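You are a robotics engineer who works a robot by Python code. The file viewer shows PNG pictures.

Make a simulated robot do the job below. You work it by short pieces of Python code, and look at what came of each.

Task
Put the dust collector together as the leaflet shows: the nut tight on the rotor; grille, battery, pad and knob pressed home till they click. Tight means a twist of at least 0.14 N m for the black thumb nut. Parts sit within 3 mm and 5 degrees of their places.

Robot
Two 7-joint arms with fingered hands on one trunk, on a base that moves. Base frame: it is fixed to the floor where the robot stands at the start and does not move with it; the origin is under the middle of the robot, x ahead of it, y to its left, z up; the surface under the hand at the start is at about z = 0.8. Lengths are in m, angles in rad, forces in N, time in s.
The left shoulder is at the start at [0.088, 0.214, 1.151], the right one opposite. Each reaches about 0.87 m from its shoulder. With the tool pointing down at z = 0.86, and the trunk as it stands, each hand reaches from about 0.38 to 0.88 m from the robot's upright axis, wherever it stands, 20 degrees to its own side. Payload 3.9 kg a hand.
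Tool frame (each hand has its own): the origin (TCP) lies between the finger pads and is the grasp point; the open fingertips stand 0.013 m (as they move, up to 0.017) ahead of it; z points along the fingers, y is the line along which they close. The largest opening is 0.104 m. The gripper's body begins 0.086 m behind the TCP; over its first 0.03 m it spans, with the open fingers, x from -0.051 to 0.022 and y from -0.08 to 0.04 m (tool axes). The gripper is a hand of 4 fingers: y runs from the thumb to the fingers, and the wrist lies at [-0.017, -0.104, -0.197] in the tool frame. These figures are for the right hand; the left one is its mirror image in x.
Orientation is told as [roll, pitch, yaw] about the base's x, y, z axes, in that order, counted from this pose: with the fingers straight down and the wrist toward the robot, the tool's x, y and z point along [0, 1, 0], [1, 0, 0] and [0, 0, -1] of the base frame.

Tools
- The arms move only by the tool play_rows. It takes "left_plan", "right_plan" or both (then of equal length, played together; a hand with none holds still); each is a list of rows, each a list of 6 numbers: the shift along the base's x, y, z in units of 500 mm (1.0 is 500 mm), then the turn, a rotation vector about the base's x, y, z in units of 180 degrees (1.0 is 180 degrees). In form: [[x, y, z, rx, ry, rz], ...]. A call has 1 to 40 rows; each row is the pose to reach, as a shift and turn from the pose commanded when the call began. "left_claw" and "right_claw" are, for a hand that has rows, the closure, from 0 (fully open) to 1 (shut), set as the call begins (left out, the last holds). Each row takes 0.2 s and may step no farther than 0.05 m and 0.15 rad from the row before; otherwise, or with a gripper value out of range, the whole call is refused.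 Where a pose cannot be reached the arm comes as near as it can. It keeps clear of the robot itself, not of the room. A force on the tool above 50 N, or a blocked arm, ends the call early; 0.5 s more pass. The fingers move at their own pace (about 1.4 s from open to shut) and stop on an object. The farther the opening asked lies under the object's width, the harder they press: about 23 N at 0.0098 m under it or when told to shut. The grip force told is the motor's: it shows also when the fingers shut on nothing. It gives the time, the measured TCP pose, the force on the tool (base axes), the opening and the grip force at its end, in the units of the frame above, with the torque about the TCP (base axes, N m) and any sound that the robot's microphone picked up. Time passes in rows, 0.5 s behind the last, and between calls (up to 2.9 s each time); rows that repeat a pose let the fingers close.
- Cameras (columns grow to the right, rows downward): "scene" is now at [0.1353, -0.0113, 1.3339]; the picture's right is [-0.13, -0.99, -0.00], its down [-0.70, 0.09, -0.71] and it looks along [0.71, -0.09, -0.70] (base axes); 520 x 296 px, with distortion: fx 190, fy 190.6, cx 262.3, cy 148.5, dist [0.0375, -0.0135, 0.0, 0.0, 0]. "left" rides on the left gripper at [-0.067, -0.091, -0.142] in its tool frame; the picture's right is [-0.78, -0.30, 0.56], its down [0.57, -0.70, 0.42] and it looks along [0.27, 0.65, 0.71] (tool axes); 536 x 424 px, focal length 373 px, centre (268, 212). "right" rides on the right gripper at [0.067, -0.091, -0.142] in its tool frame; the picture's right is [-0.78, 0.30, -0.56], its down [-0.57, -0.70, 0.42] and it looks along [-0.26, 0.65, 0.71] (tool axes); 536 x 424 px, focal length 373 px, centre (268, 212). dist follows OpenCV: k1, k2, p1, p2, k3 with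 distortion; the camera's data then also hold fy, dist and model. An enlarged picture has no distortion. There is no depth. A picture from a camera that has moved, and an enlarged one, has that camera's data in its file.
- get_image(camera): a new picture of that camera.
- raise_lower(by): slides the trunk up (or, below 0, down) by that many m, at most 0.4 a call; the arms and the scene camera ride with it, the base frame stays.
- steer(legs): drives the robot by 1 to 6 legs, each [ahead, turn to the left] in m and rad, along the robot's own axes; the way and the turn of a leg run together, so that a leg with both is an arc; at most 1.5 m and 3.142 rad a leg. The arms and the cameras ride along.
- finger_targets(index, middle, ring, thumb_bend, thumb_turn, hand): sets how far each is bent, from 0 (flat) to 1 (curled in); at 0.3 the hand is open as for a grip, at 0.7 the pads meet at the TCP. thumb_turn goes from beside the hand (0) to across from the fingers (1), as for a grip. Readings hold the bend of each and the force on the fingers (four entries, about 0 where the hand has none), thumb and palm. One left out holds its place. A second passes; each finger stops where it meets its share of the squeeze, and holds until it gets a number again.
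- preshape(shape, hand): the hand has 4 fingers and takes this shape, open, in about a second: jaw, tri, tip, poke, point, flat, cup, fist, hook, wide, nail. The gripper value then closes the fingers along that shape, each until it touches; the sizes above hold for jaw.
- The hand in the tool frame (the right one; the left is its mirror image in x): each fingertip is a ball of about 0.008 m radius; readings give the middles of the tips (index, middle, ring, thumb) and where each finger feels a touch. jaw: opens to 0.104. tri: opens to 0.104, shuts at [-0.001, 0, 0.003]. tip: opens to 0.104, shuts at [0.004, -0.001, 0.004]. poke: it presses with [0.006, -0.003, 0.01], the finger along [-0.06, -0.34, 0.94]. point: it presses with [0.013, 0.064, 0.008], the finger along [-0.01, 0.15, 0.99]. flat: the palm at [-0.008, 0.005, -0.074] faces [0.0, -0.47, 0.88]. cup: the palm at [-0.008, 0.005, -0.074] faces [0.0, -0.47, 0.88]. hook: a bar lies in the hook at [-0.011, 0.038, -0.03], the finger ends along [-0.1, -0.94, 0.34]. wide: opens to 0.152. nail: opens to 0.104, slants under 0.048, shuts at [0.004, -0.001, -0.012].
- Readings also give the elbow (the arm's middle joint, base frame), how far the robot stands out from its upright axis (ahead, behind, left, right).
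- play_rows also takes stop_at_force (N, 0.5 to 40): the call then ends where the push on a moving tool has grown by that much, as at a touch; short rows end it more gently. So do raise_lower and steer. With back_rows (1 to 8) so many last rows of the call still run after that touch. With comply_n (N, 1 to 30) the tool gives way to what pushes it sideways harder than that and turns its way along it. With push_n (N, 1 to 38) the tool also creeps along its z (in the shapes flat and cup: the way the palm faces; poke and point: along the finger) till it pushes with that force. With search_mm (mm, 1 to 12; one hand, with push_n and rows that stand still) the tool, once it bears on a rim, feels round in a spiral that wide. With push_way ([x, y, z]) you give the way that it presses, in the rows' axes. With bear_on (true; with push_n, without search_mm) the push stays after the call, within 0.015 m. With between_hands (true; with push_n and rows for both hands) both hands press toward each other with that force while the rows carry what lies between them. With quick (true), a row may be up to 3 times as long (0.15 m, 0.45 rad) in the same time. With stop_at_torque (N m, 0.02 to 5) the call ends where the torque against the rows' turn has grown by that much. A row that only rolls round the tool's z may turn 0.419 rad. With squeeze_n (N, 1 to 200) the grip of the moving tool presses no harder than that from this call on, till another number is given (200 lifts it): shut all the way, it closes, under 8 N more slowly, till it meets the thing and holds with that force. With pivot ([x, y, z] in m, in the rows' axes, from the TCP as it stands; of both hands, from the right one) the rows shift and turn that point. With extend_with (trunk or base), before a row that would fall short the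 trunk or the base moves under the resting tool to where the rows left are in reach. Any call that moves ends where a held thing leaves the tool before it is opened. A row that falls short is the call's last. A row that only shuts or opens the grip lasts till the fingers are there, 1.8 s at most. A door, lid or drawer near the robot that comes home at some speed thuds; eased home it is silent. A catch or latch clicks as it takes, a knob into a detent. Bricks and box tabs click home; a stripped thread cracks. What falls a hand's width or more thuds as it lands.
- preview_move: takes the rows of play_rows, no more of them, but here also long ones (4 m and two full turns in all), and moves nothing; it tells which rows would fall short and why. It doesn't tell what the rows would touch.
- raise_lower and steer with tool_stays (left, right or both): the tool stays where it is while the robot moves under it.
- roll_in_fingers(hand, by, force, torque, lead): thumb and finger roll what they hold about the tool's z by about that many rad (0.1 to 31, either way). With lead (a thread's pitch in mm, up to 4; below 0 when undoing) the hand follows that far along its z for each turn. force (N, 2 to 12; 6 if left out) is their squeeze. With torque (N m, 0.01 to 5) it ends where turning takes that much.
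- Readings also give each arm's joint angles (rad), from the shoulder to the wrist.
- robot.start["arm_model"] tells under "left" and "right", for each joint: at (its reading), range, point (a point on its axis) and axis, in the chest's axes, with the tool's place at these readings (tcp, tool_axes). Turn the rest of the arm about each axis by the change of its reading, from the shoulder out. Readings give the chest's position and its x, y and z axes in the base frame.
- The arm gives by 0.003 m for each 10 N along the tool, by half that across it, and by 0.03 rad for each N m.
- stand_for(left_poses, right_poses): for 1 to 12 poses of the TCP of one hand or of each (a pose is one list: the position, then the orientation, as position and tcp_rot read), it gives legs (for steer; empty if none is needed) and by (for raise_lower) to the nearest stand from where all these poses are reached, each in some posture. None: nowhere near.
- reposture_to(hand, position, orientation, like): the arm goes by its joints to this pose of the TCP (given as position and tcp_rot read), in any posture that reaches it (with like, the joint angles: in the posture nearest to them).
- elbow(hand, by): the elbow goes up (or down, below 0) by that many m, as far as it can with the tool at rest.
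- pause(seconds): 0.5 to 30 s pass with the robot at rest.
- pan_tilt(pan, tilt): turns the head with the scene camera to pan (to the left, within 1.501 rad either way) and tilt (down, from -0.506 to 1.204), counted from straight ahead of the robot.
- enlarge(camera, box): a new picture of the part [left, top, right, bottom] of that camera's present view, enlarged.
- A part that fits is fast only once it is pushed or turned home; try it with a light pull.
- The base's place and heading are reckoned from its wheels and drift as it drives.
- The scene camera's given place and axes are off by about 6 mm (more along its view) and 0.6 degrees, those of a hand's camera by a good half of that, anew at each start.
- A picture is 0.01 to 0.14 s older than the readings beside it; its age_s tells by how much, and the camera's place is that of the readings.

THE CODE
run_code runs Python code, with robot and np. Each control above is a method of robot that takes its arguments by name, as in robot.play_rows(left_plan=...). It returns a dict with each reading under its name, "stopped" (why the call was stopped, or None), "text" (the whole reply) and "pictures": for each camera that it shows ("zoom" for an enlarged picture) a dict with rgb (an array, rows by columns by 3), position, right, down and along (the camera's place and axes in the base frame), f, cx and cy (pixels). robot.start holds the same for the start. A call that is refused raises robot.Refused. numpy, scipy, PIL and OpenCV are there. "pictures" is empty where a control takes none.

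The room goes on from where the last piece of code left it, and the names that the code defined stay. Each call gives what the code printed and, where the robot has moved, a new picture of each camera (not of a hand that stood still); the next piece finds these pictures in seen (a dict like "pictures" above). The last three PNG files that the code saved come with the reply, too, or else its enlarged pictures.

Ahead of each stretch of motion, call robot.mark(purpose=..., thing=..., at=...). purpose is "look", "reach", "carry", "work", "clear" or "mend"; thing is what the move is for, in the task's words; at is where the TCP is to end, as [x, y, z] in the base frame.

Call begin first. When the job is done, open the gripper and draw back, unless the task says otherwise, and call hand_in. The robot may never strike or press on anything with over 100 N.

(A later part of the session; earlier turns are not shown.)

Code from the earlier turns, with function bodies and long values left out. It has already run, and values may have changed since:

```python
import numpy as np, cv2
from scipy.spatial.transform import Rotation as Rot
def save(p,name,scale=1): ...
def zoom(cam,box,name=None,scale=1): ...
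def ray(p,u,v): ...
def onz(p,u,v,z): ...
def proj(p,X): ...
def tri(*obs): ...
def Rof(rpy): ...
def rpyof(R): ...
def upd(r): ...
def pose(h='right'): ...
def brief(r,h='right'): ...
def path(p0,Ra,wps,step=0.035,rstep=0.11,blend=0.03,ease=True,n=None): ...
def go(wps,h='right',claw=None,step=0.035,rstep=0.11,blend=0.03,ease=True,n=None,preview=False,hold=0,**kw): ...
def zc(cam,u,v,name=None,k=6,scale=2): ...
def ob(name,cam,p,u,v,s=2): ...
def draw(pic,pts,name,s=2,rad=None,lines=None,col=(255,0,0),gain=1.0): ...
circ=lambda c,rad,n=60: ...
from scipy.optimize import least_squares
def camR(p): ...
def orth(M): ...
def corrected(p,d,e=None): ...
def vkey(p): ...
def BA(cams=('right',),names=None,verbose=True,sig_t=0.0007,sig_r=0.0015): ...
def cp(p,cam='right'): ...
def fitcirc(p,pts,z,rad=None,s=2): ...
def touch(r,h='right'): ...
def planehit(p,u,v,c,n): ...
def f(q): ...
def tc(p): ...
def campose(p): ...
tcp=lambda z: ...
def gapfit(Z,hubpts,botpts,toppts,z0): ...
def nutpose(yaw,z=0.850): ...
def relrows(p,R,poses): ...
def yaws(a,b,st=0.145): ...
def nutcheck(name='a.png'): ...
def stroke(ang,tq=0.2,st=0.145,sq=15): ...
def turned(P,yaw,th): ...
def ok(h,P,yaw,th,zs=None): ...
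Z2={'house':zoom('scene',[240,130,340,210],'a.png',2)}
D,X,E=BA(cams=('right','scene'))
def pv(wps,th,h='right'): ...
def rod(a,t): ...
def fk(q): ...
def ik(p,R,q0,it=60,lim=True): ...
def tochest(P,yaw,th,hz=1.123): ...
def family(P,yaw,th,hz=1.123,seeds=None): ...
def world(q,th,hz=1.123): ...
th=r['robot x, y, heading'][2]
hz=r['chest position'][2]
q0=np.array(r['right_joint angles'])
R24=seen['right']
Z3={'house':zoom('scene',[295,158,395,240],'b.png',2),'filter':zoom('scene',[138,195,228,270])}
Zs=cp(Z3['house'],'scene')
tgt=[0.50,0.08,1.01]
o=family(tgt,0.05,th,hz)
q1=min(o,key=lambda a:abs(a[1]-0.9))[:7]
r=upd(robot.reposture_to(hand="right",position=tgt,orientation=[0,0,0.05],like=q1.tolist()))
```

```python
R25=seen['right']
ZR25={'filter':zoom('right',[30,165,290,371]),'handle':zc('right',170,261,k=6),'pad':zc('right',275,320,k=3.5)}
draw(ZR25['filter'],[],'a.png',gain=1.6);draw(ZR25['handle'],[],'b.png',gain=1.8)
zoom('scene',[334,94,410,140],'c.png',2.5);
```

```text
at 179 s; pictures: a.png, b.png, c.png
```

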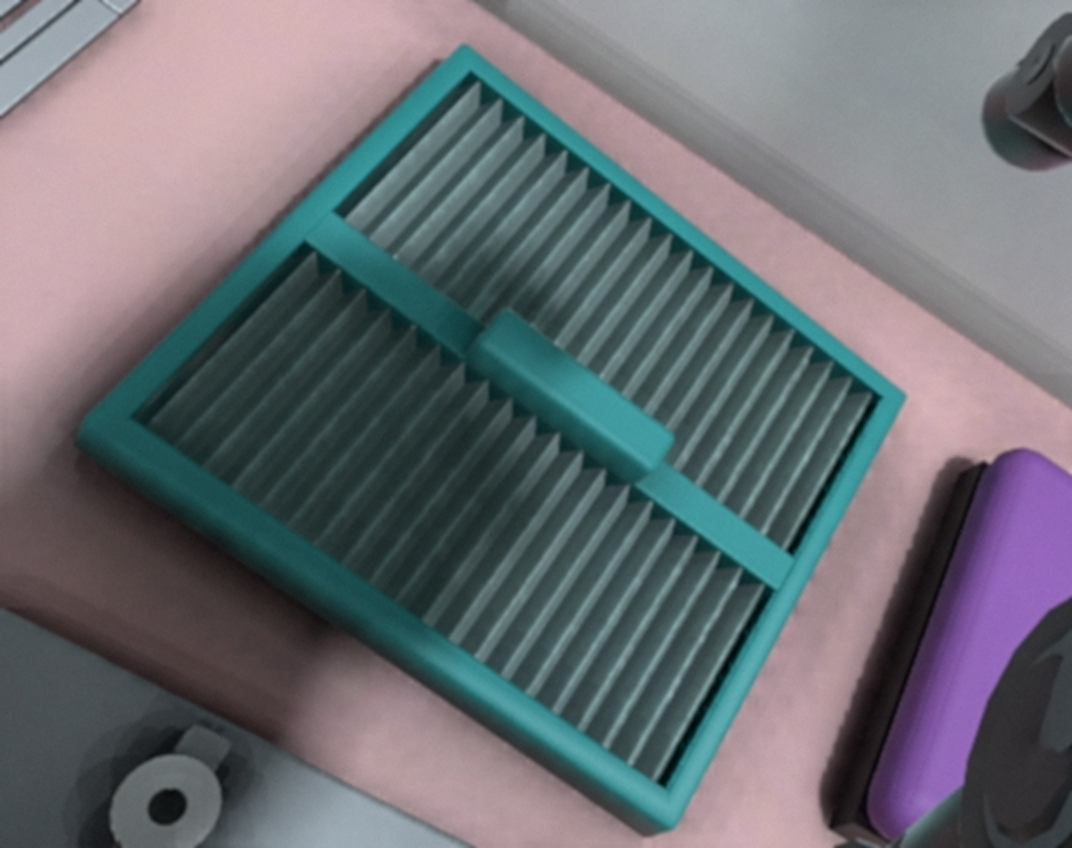

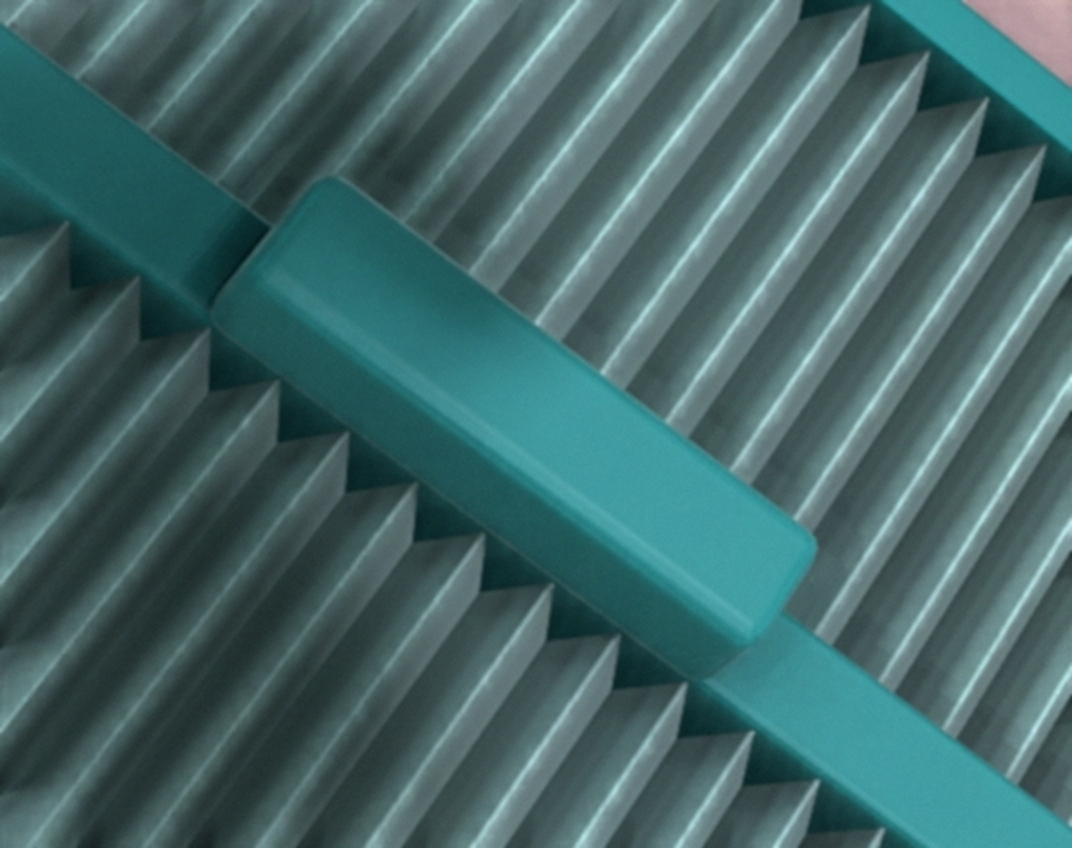

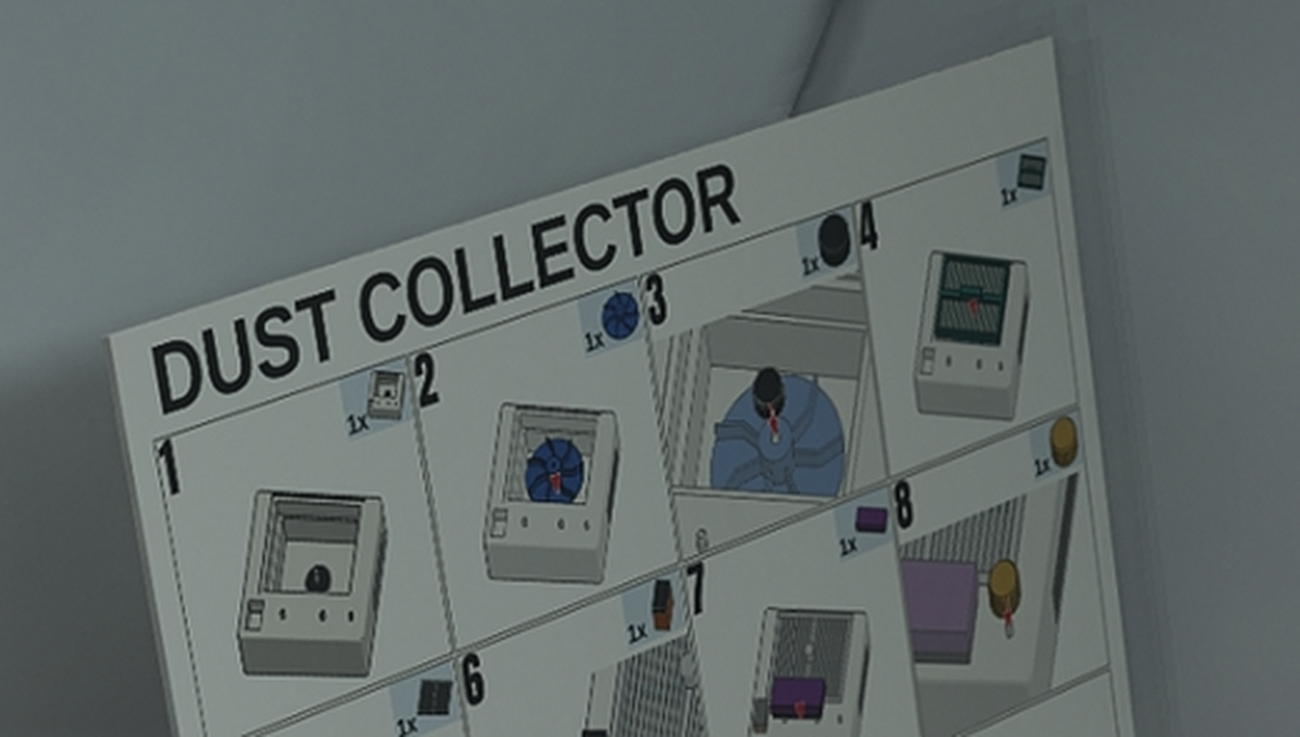

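```python
def vheight(p,top,bot,zb,s=2):
    B=onz(p,bot[0]/s,bot[1]/s,zb);o,d=ray(p,top[0]/s,top[1]/s);t=((B-o)[:2]@d[:2])/(d[:2]@d[:2]);return (o+t*d)[2]
def rect(P):
    P=np.array(P);c=P.mean(0);e1=(P[0]-P[3]+P[1]-P[2])/2;e2=(P[0]-P[1]+P[3]-P[2])/2
    return np.round(c,4),round(float(np.linalg.norm(e1[:2])),4),round(float(np.linalg.norm(e2[:2])),4),round(float(np.arctan2(e1[1],e1[0])),3),round(float(np.arctan2(-e2[0],e2[1])),3)
Z=cp(ZR25['filter'])
print(vheight(Z,(84,420),(77,441),0.8),vheight(Z,(676,812),(656,836),0.8))
for z in [0.810,0.814]: print(rect([onz(Z,u/2,v/2,z) for u,v in [(465,43),(907,397),(677,814),(84,419)]]))
H=cp(ZR25['handle'])
print(vheight(H,(750,648),(703,682),0.814))
for z in [0.822,0.824]: print(rect([onz(H,u/2,v/2,z) for u,v in [(330,172),(822,545),(750,648),(248,270)]]))
print(onz(H,703/2,682/2,0.814),onz(H,210/2,316/2,0.814))
print(tri((cp(Z2['filter'],'scene'),636/2,81/2),(Z,907/2,397/2)),tri((cp(Z2['filter'],'scene'),719/2,318/2),(Z,677/2,814/2)))
```

```text
0.8133875230983777 0.8129655513672898
(array([0.58  , 0.1046, 0.81  ]), 0.1268, 0.1488, -0.038, -0.026)
(array([0.5779, 0.1051, 0.814 ]), 0.1253, 0.1471, -0.038, -0.026)
0.8236271130408163
(array([0.579 , 0.1044, 0.822 ]), 0.0111, 0.0497, -0.051, -0.034)
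(array([0.578 , 0.1046, 0.824 ]), 0.011, 0.0494, -0.051, -0.034)
[0.57177708 0.08020668 0.814     ] [0.5733031  0.12931664 0.814     ]
(array([0.63270311, 0.03163973, 0.8205418 ]), [0.0006, 0.0006]) (array([0.51445756, 0.03385579, 0.81388746]), [0.0002, 0.0002])
at 179 s; pictures: none, as the robot has not moved
```

```python
def safe(wps,h='right',**k):
    kk={a:b for a,b in k.items() if a in('step','rstep','blend','ease','n')}
    t=go(wps,h,preview=True,**kk).split('\n')[0]
    if t!='every row is in reach': raise RuntimeError(t)
    return go(wps,h,**k)
Y=[0,0,-0.031];Rt=Rof(Y);c=np.array([0.578,0.1048,0]);t=c-Rt@np.array([-0.001,0,0])
r=safe([(t+[-0.01,0,0.90],Y),(t+[0,0,0.842],Y)],claw=0.70,step=0.03,blend=0.02)
ZR26={'f':zc('right',255,300,k=2.5)}
draw(cp(ZR26['f']),[c+[0,0,0.8235]],'a.png',gain=1.6,lines=[[c+Rot.from_rotvec(Y).apply([a*0.0055,b*0.025,0.8235]) for a,b in [(1,1),(1,-1),(-1,-1),(-1,1),(1,1)]]])
```

```text
t 183.3 stopped: None
  position [0.5776, 0.1053, 0.8422]; tcp_rot [0.0, -0.001, -0.033]; ft_force [0.0, -0.1, 0.4]; moment [-0.03, 0.02, 0.02]; finger_gap 0.0323; gripper_force 0.0; finger forces [0.1, 0.0, 0.1, 0.0, 0.0, 0.1]; joint angles [0.836, 0.667, -1.269, 1.756, 0.344, -1.428, 1.681]; elbow [0.3888, -0.2446, 1.079]
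  | right joints allow a turn about the tool's z of: [1.745, -1.396]
  | chest position: [-0.0001, -0.0004, 1.2205]
at 183 s; pictures: scene, right, a.png
```

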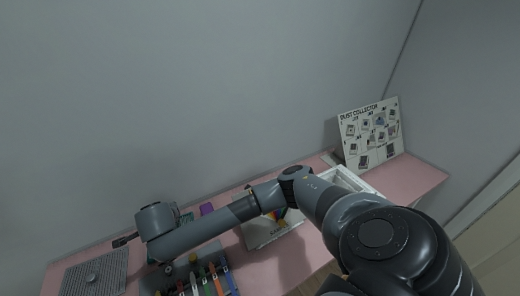

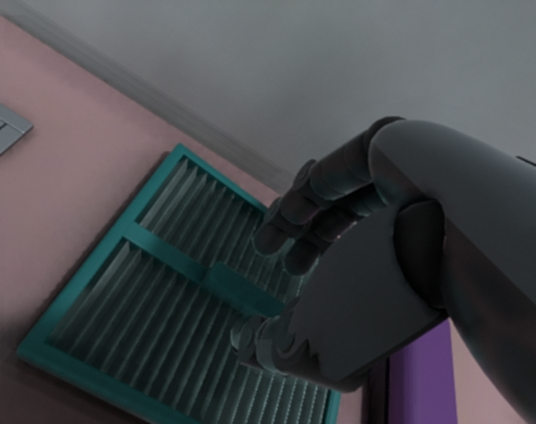

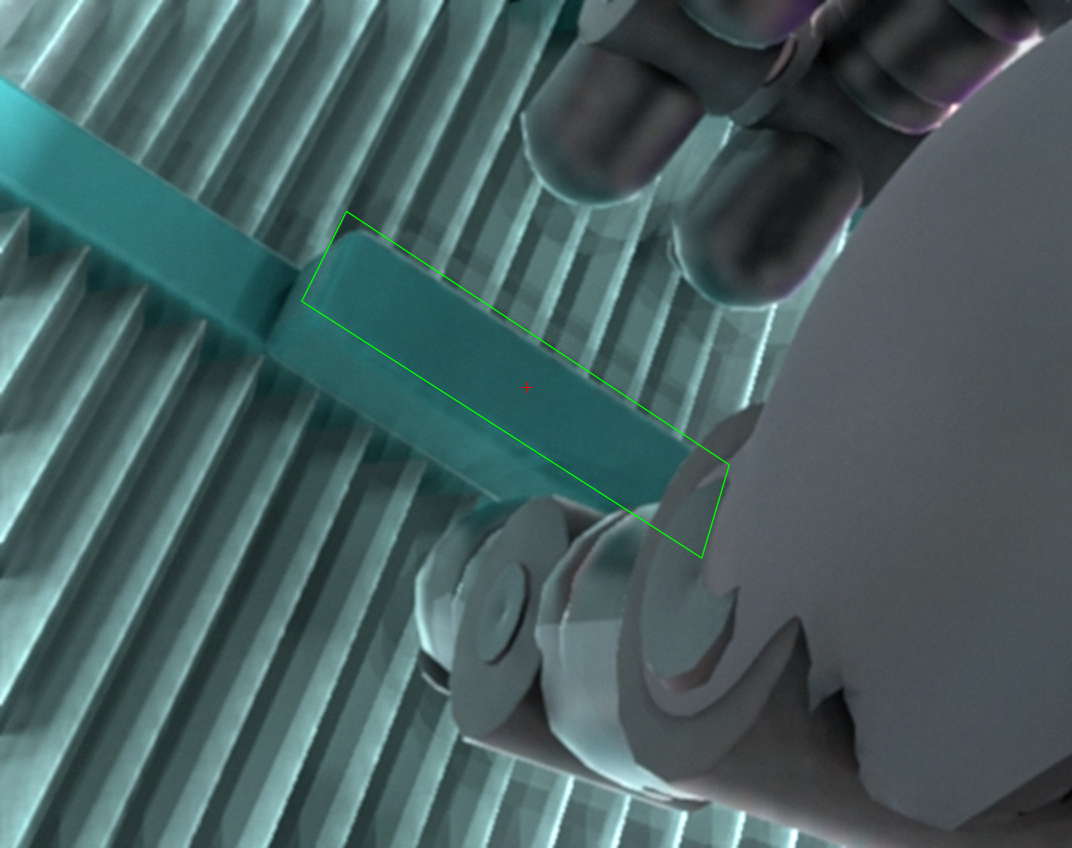

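```python
Y=[0,-0.05,-0.031];t2=t+[-0.0007,-0.0005,0]
r=safe([(t2+[0,0,0.832],Y),(t2+[0,0,0.821],Y)],step=0.004,rstep=0.03,blend=0.002,ease=False,stop_at_force=3);touch(r)
r=upd(robot.play_rows(right_plan=[[0]*6]*2,push_n=3));brief(r);touch(r)
r=upd(robot.play_rows(right_plan=[[0]*6],right_claw=1.0,squeeze_n=14));brief(r);touch(r)
ZR27={'f':zc('right',255,300,k=2.5),'all':robot.get_image(camera='right')['pictures']['right']}
draw(ZR27['f'],[],'a.png',gain=1.8)
```

```text
t 184.8 stopped: stopped in row 5 (right hand): the force on the tool changed by as much as was asked; the commanded pose now lies on the row's line, as far along as the tool got
  position [0.5773, 0.1052, 0.8299]; tcp_rot [-0.003, -0.05, -0.033]; ft_force [0.7, 0.5, 1.5]; moment [0.02, 0.02, -0.01]; finger_gap 0.0309; gripper_force 0.1; finger forces [0.0, 0.1, 0.0, 0.0, 1.5, 0.0]; joint angles [0.819, 0.649, -1.3, 1.733, 0.265, -1.417, 1.714]; elbow [0.3855, -0.2429, 1.0731]
  | right joints allow a turn about the tool's z of: [1.745, -1.396]
  | chest position: [-0.001, 0.0006, 1.2215]
  | stopped in row 5 (right hand): the force on the tool changed by as much as was asked; the commanded pose now lies on the row's line, as far along as the tool got
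['right_fingertips: [[0.0088, 0.0227, 0.0039], [-0.0115, 0.024, 0.0034], [-0.0291, -0.0066, -0.0538], [0.0001, -0.0247, 0.0028]]', 'right_touch: [-, -, -, [0.0041, -0.0289, 0.0131]]']
t 185.6 stopped: None
  position [0.5772, 0.1048, 0.8312]; tcp_rot [-0.003, -0.05, -0.033]; ft_force [-0.4, -0.4, 2.1]; moment [0.02, 0.02, -0.01]; finger_gap 0.0328; gripper_force 0.0; finger forces [0.0, 0.0, 0.0, 0.1, 1.6, 0.0]; joint angles [0.819, 0.651, -1.3, 1.731, 0.265, -1.414, 1.714]; elbow [0.3855, -0.2429, 1.0731]
  | right joints allow a turn about the tool's z of: [1.745, -1.396]
  | chest position: [-0.0011, 0.0005, 1.2215]
['right_mean force: [-0.57, 0.34, 2.01]', 'right_fingertips: [[0.0088, 0.0227, 0.0039], [-0.0115, 0.024, 0.0034], [-0.0291, -0.0066, -0.0538], [0.0005, -0.0238, 0.0017]]', 'right_touch: [-, -, -, [0.0044, -0.0277, 0.0131]]']
t 187.1 stopped: None
  position [0.5774, 0.1046, 0.8309]; tcp_rot [-0.004, -0.05, -0.035]; ft_force [0.1, -0.2, 0.1]; moment [-0.01, 0.08, 0.05]; finger_gap 0.0097; gripper_force 14.2; finger forces [2.0, 2.0, 0.0, 0.1, 4.9, 0.0]; joint angles [0.819, 0.651, -1.302, 1.731, 0.264, -1.414, 1.714]; elbow [0.3855, -0.2429, 1.0731]
  | right joints allow a turn about the tool's z of: [1.745, -1.396]
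  | chest position: [-0.001, 0.0006, 1.2215]
['right_mean force: [0.0, 0.05, 1.21]', 'right_fingertips: [[0.0086, 0.0091, 0.0031], [-0.0113, 0.0092, 0.0037], [-0.0291, -0.0066, -0.0538], [-0.0005, -0.0167, 0.0022]]', 'right_touch: [[0.0074, 0.0026, 0.0022], [-0.0106, 0.0032, 0.0024], -, [0.0011, -0.0113, 0.0054]]']
at 187 s; pictures: scene, right, a.png
```

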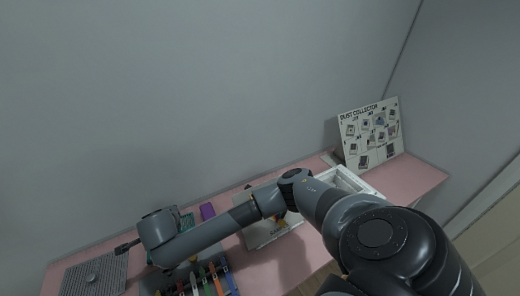

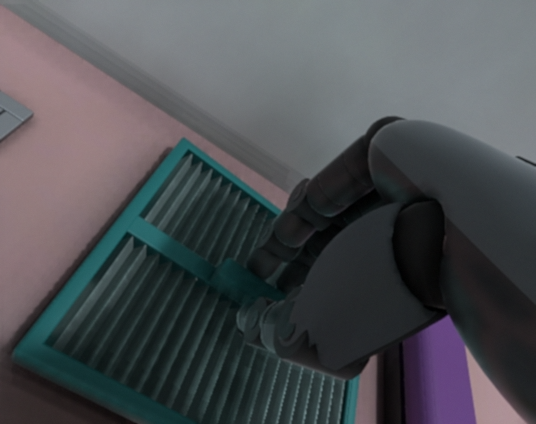

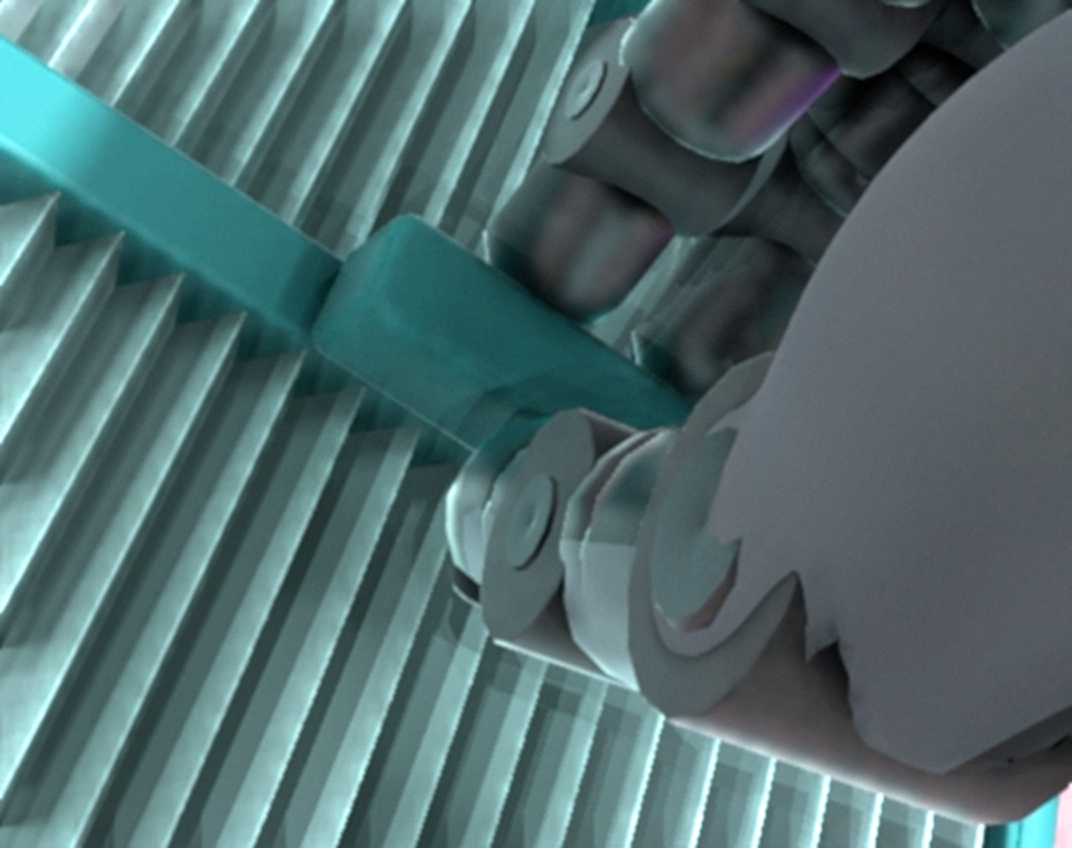

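```python
robot.mark(purpose="carry",thing="filter",at=[0.465,-0.497,0.885])
p,R=pose()
r=upd(robot.play_rows(right_plan=[[0,0,z/.5,0,0,0] for z in (0,0.002,0.007,0.015,0.023,0.028)]));brief(r);touch(r)
ZR28={'f':zc('right',255,300,k=2.5),'all':robot.get_image(camera='right')['pictures']['right']}
draw(ZR27['all'],[],'a.png',gain=1.8);draw(ZR28['all'],[],'b.png',gain=1.8)
```

```text
t 188.7 stopped: None
  position [0.5769, 0.1051, 0.8583]; tcp_rot [-0.003, -0.05, -0.033]; ft_force [-0.3, -0.3, -0.5]; moment [0.0, 0.02, 0.0]; finger_gap 0.0072; gripper_force 14.0; finger forces [6.3, 5.9, 0.0, 0.1, 12.3, 0.0]; joint angles [0.833, 0.674, -1.262, 1.792, 0.295, -1.468, 1.688]; elbow [0.3895, -0.2481, 1.0783]
  | right joints allow a turn about the tool's z of: [1.571, -1.396]
  | chest position: [-0.0009, 0.0006, 1.2215]
['right_fingertips: [[0.0068, 0.0084, 0.0044], [-0.0112, 0.0077, 0.0029], [-0.03, -0.005, -0.0646], [0.0004, -0.0151, 0.0023]]', 'right_touch: [[0.0069, 0.0025, 0.0035], [-0.0114, 0.0026, 0.0037], -, [-0.0002, -0.0088, 0.0032]]']
at 189 s; pictures: scene, right, a.png, b.png
```

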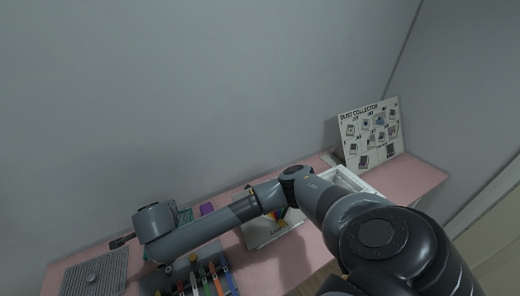

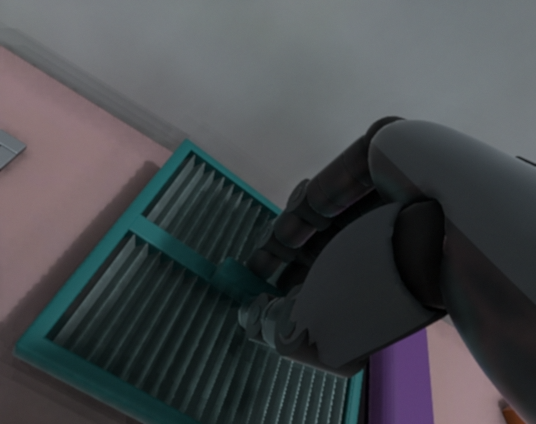

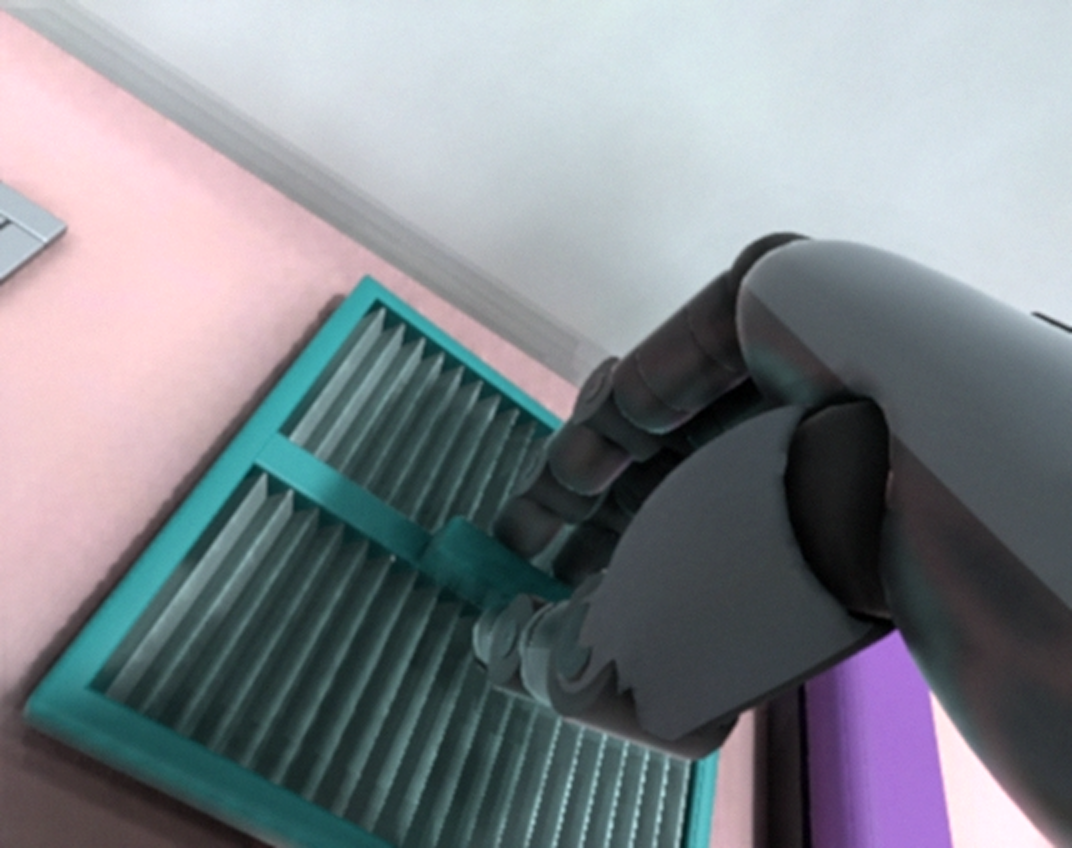

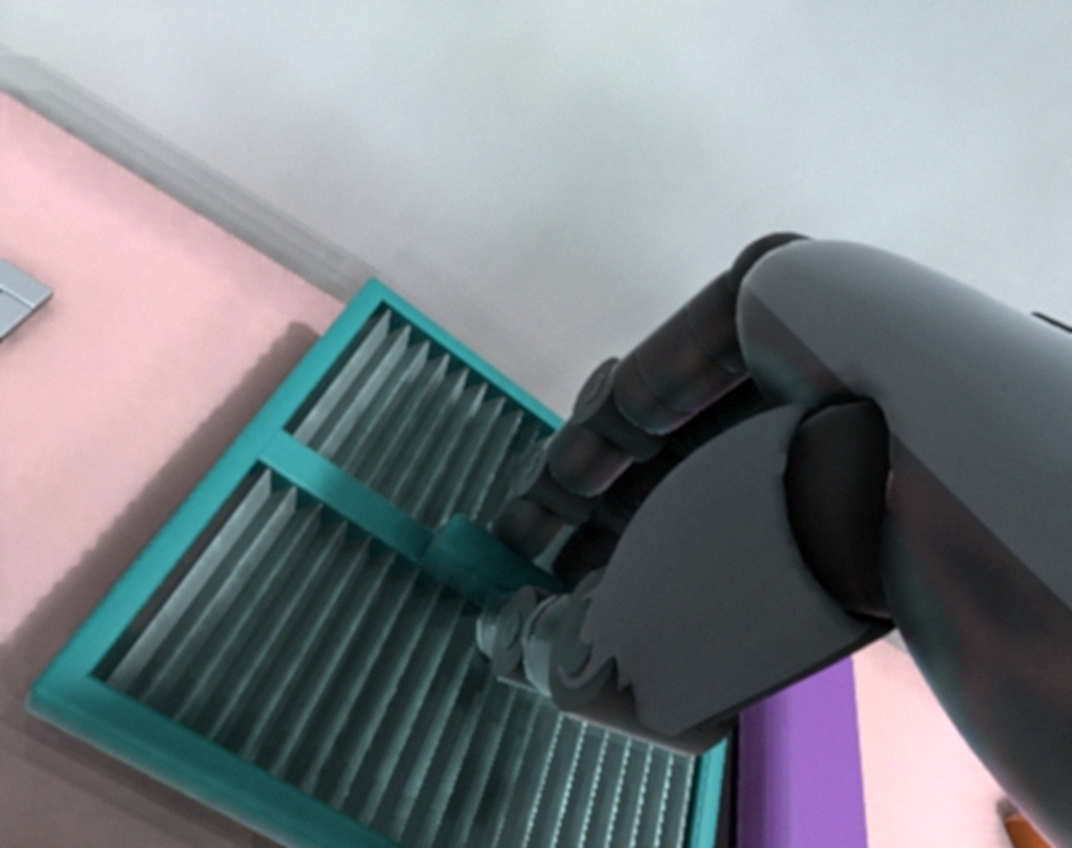

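```python
Ya=[0,-0.05,-0.033];Yb=[0,-0.05,0.072]
wps=[([0.572,0.10,1.01],Ya),([0.585,-0.1,1.035],Ya),([0.565,-0.33,1.035],[0,-0.05,0.03]),([0.47,-0.495,1.025],Yb),([0.467,-0.497,0.945],Yb)]
print(go(wps+[([0.467,-0.497,0.885],Yb),([0.47,-0.495,1.025],Yb),([0.585,-0.1,1.035],Ya),([0.572,0.10,1.01],Ya)],preview=True,step=0.06,rstep=0.3).split('\n')[0])
r=safe(wps,step=0.033,blend=0.04);touch(r)
R29=robot.get_image(camera='right')['pictures']['right'];draw(R29,[],'a.png',gain=1.3)
Z4={'house':zoom('scene',[295,158,395,240],'b.png',2)}
```

```text
every row is in reach
t 194.9 stopped: None
  position [0.4672, -0.4971, 0.9448]; tcp_rot [0.005, -0.051, 0.07]; ft_force [-0.1, 0.3, -0.3]; moment [0.0, 0.02, -0.01]; finger_gap 0.007; gripper_force 14.7; finger forces [6.5, 5.1, 0.1, 0.0, 11.6, 0.0]; joint angles [1.054, 2.438, -2.098, 2.023, 0.319, 0.171, 1.34]; elbow [0.1003, -0.4391, 1.3547]
  | right joints allow a turn about the tool's z of: [2.618, -5.585]
  | chest position: [-0.0009, 0.0003, 1.221]
['right_fingertips: [[0.0068, 0.0084, 0.0044], [-0.0109, 0.0086, 0.004], [-0.0301, -0.0051, -0.0645], [-0.0005, -0.0137, 0.0016]]', 'right_touch: [[0.0082, 0.0035, 0.0038], [-0.0113, 0.0028, 0.0025], -, [0.0, -0.0088, 0.003]]']
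at 195 s; pictures: scene, right, a.png, b.png
```

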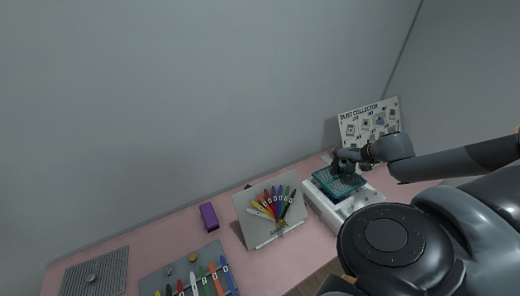

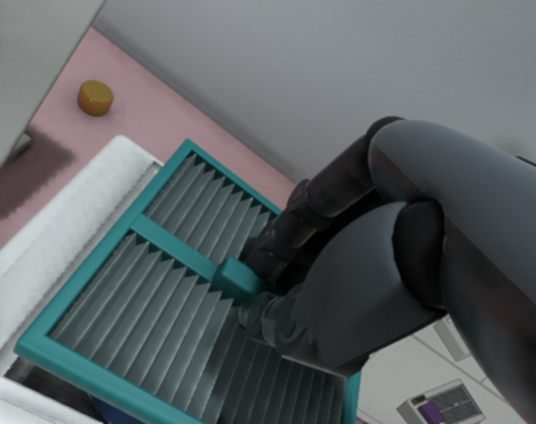

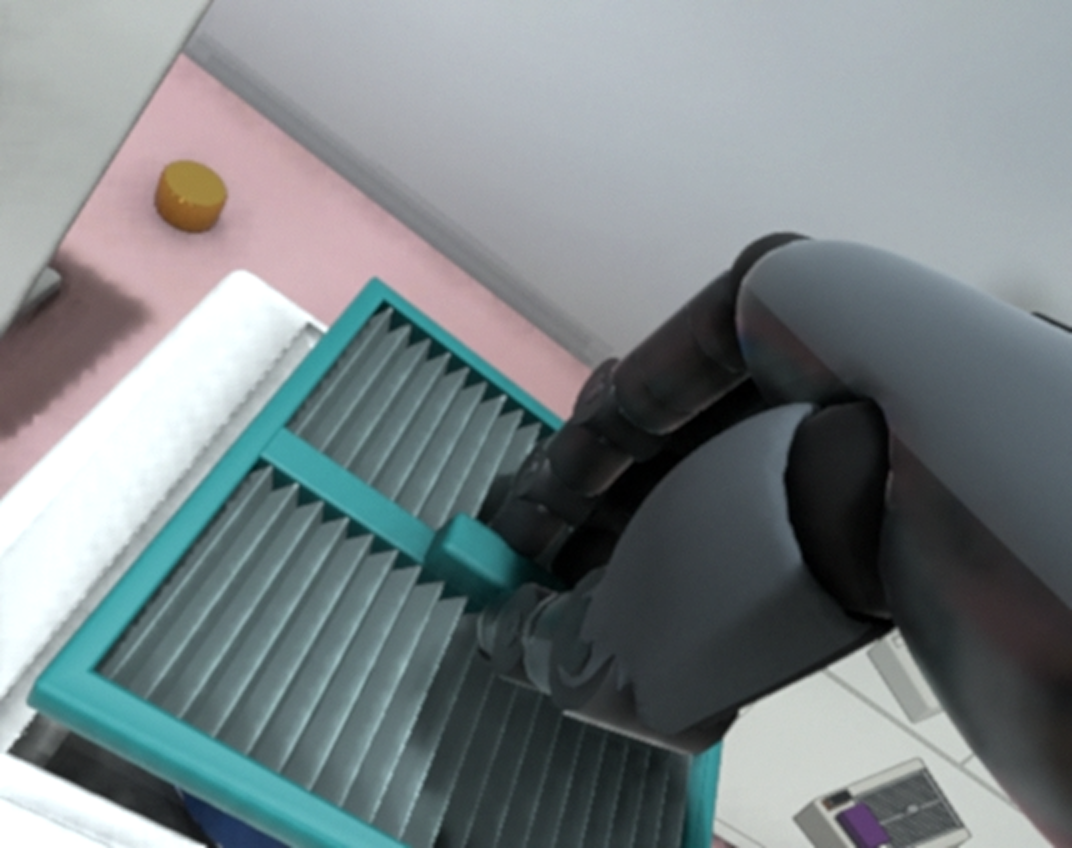

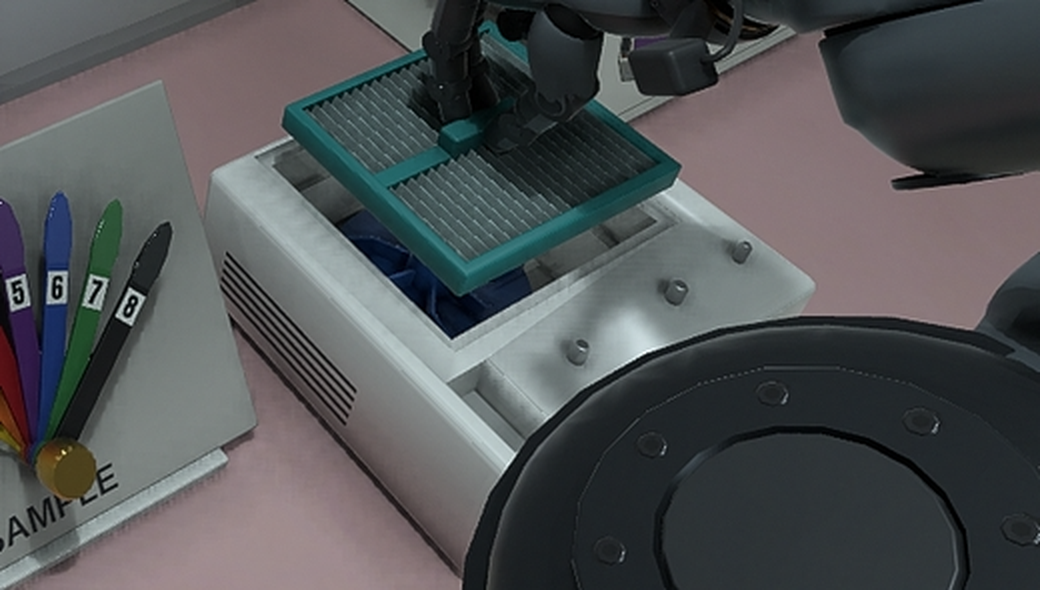

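```python
ZR29={'bl':zoom('right',[110,115,230,210]),'fl':zoom('right',[0,329,120,424]),'fr':zoom('right',[290,345,390,424]),'knob':zc('right',95,97)}
Z4['z']=zoom('scene',[305,160,380,215],'c.png',2.5)
draw(ZR29['bl'],[],'a.png',gain=1.0);draw(ZR29['fl'],[],'b.png',gain=1.0)
```

```text
at 195 s; pictures: c.png, a.png, b.png
```

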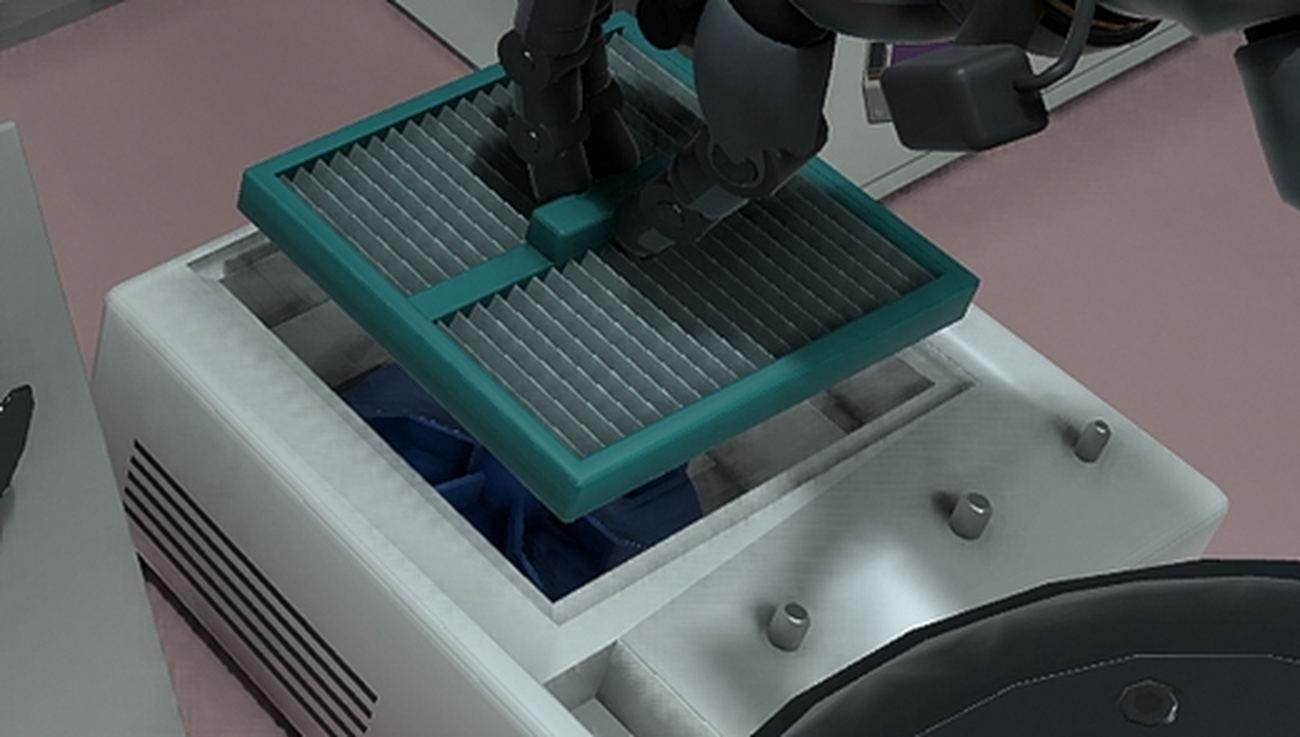

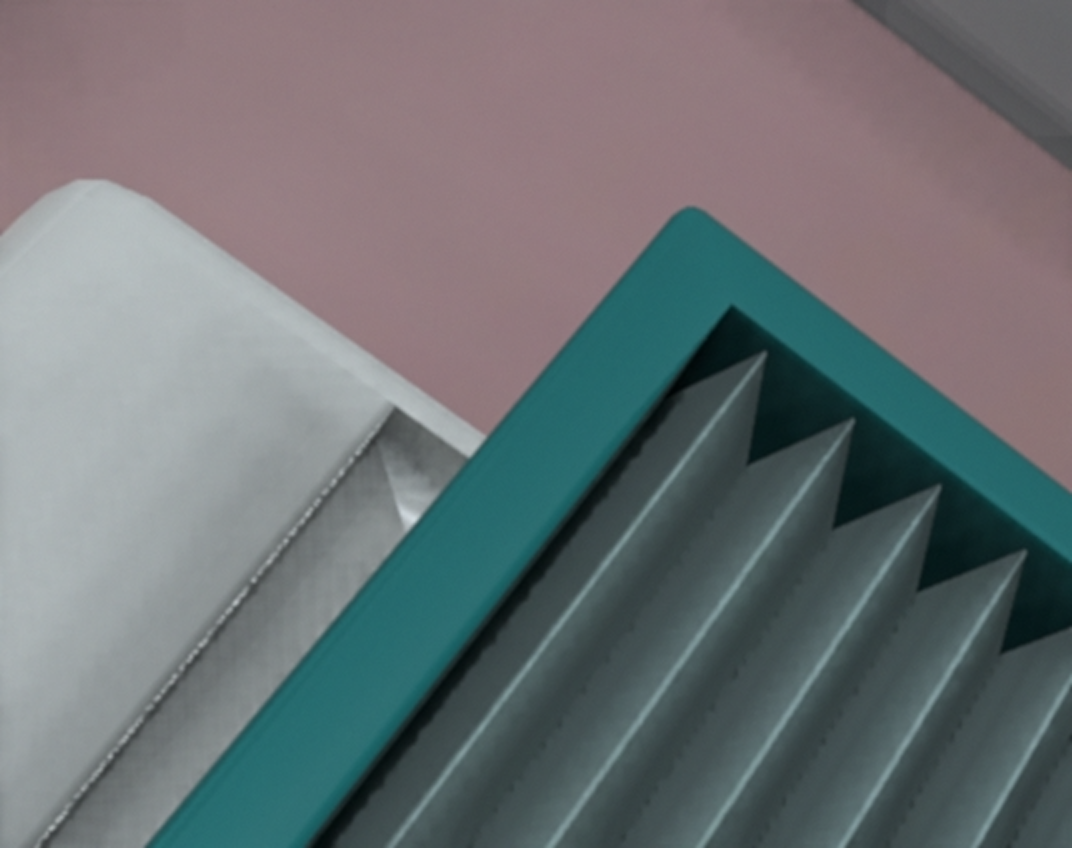

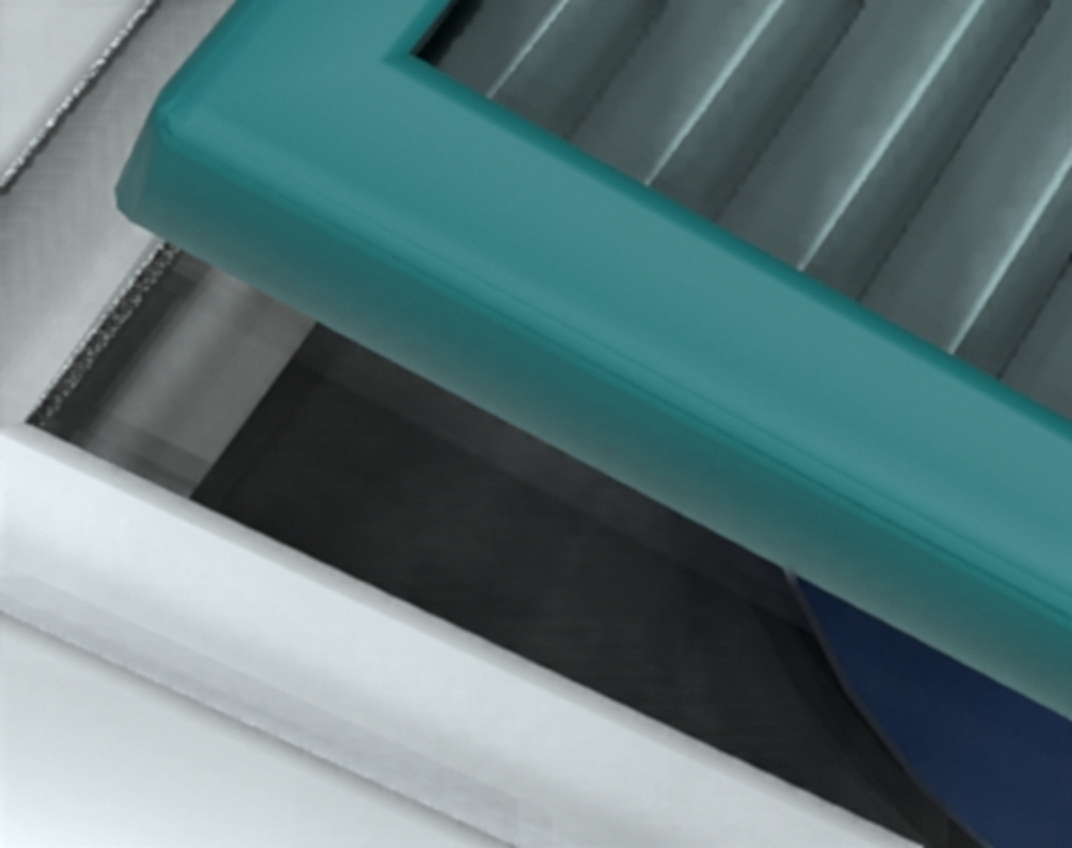

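```python
def HP(h,u,v,z): return np.array([h[0]+u*np.cos(h[2])-v*np.sin(h[2]),h[1]+u*np.sin(h[2])+v*np.cos(h[2]),z])
def adj(p,e):
    q=dict(p);R=Rot.from_rotvec(e[3:]).as_matrix()@camR(p);q.update(position=p['position']+e[:3],right=R[:,0],down=R[:,1],along=R[:,2]);return q
def linedist(p,A,B,uv):
    a,b=proj(p,A),proj(p,B);d=(b-a)/np.linalg.norm(b-a);return d[0]*(uv[1]-a[1])-d[1]*(uv[0]-a[0])
Zs=cp(Z4['z'],'scene');Zb=cp(ZR29['bl']);Zf=cp(ZR29['fl'])
def f(q):
    h=q[:3];e=q[3:9];c=q[9:12];Rf=Rot.from_euler('xyz',q[12:15]).as_matrix();ia,ib,oa,ob_,ha,hb,th_=q[15:22]
    S=adj(Zs,e);o=[]
    for P_,uv in [((oa,ob_,.888),(186,264)),((ha,hb,.884),(218,281)),((-oa,ob_,.888),(555,626)),((-ha,hb,.884),(554,603)),((-oa,-ob_,.888),(978,382)),((-ha,-hb,.884),(936,383))]: o+=list((proj(S,HP(h,*P_))*2.5-uv)/2.5)
    o+=list((proj(Zb,HP(h,oa,ob_,.888))*2-(394,406))/4)+list((proj(Zf,HP(h,-ha,hb,.884))*2-(27,422))/4)
    o+=[linedist(Zf,HP(h,-oa,ob_,.888),HP(h,-oa,0,.888),np.array(uv)/2)/2 for uv in [(0,610),(510,846)]]
    o+=[linedist(Zf,HP(h,-ha,hb,.884),HP(h,-ha,0,.884),np.array([920,846])/2)/2,linedist(Zf,HP(h,oa,ob_,.888),HP(h,-oa,ob_,.888),np.array([0,190])/2)/2]
    F=lambda a,b,z=0:c+Rf@[a,b,z]
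    for P_,uv in [((ia,ib),(275,174)),((-ia,ib),(582,459)),((-ia,-ib),(942,277)),((ia,-ib),(620,25)),((ia+.0062,ib+.0062,-th_),(239,208)),((-ia-.0062,ib+.0062,-th_),(568,523)),((-ia-.0062,-ib-.0062,-th_),(965,316))]: o+=list((proj(S,F(*P_))*2.5-uv)/3)
    o+=list((proj(Zb,F(ia,ib))*2-(732,305))/4)+list((proj(Zf,F(-ia,ib))*2-(412,53))/4)
    o+=[linedist(Zf,F(-ia,ib),F(-ia,0),np.array([1072,432])/2)/2,linedist(Zb,F(ia,ib),F(ia,0),np.array([1072,565])/2)/2]
    o+=list(e/np.array([.003]*3+[.004]*3))+list((q[15:22]-[0.056,0.067,0.072,0.081,0.0645,0.0745,0.014])/[.002,.002,.0005,.0005,.0005,.0005,.002])+list((h-[0.465,-0.497,0.072])/[.003,.003,.006])
    return np.array(o)
s=least_squares(f,np.r_[0.465,-0.497,0.072,np.zeros(6),0.465,-0.497,0.93,0,0,0.07,0.056,0.067,0.072,0.081,0.0645,0.0745,0.014],x_scale=0.001)
sd=np.sqrt(np.diag(np.linalg.inv(s.jac.T@s.jac)))
print('house',s.x[:3],sd[:3]);print('filter',s.x[9:15],sd[9:15]);print(s.x[15:],s.x[3:9]);print(np.round(s.fun,1))
FIT=s.x.copy();print(pose()[0],campose(R29)[0])
```

```text
house [ 0.46421534 -0.49814939  0.07288912] [0.00019937 0.00031694 0.00181441]
filter [ 0.46396203 -0.49655062  0.92908205  0.00025973  0.0057302   0.04572477] [0.00046239 0.00061788 0.00079855 0.00860909 0.00812114 0.00230283]
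[0.05776349 0.06671582 0.07210309 0.08143039 0.06499783 0.07445007 0.01453441] [ 0.00080927 -0.00133961  0.00007303  0.0015147   0.00027504  0.00007938]
[-0.1  0.4  0.1  0.1  1.3 -0.2 -0.2  0.3 -0.1  0.1 -0.5  0.5  0.3  0.6 -0.1  0.1 -0.3  0.5  0.4 -0.3  0.3 -0.  -0.4 -0.3  0.8 -1.   0.3  0.8 -0.7 -1.2 -0.1 -0.2 -0.9  0.7  0.2  0.4 -0.9  1.1  1.4
 -0.1  0.3 -0.4  0.   0.4  0.1  0.   0.9 -0.1  0.2  0.9  1.  -0.1  0.3 -0.3 -0.4  0.1]
[ 0.4672 -0.4971  0.9448] [ 0.46699477 -0.49642096  0.94406102]
at 195 s; pictures: none, as the robot has not moved
```

```python
def rel(steps,h='right',**kw):
    rows=[[s[0]/.5,s[1]/.5,s[2]/.5]+[a/np.pi for a in (list(s[3:])+[0,0,0])[:3]] for s in steps]
    if kw.pop('check',True):
        t=robot.preview_move(**{h+'_plan':rows})['text'].split('\n')[0]
        if t!='every row is in reach': raise RuntimeError(t)
    r=upd(robot.play_rows(**{h+'_plan':rows},**kw));brief(r,h);touch(r,h);return r
dx,dy,dw=0.0002,-0.0015,0.027
st=[[dx/2,dy/2,-0.005,0,0,dw/2]]+[[dx,dy,-z,0,0,dw] for z in np.arange(0.010,0.0661,0.005)]
r=rel(st,stop_at_force=3)
Z5={'z':zoom('scene',[305,160,380,215],'c.png',2.5)}
```

```text
t 198.1 stopped: stopped in row 13 (right hand): the force on the tool changed by as much as was asked; the commanded pose now lies on the row's line, as far along as the tool got
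  position [0.4677, -0.4978, 0.8847]; tcp_rot [0.004, -0.05, 0.099]; ft_force [0.5, -0.1, 0.9]; moment [0.01, 0.0, 0.0]; finger_gap 0.0068; gripper_force 13.7; finger forces [6.9, 5.6, 0.0, 0.0, 12.5, 0.0]; joint angles [1.426, 2.37, -2.47, 1.925, 0.401, 0.117, 1.126]; elbow [0.1042, -0.4594, 1.3108]
  | right joints allow a turn about the tool's z of: [2.618, -5.76]
  | chest position: [-0.0013, 0.0005, 1.221]
  | stopped in row 13 (right hand): the force on the tool changed by as much as was asked; the commanded pose now lies on the row's line, as far along as the tool got
['right_fingertips: [[0.0069, 0.0076, 0.0046], [-0.0107, 0.0079, 0.0036], [-0.0301, -0.0051, -0.0645], [-0.0005, -0.0137, 0.0016]]', 'right_touch: [[0.0073, 0.004, 0.0035], [-0.0107, 0.0029, 0.0027], -, [-0.0008, -0.0088, 0.0036]]']
at 198 s; pictures: scene, right, c.png
```

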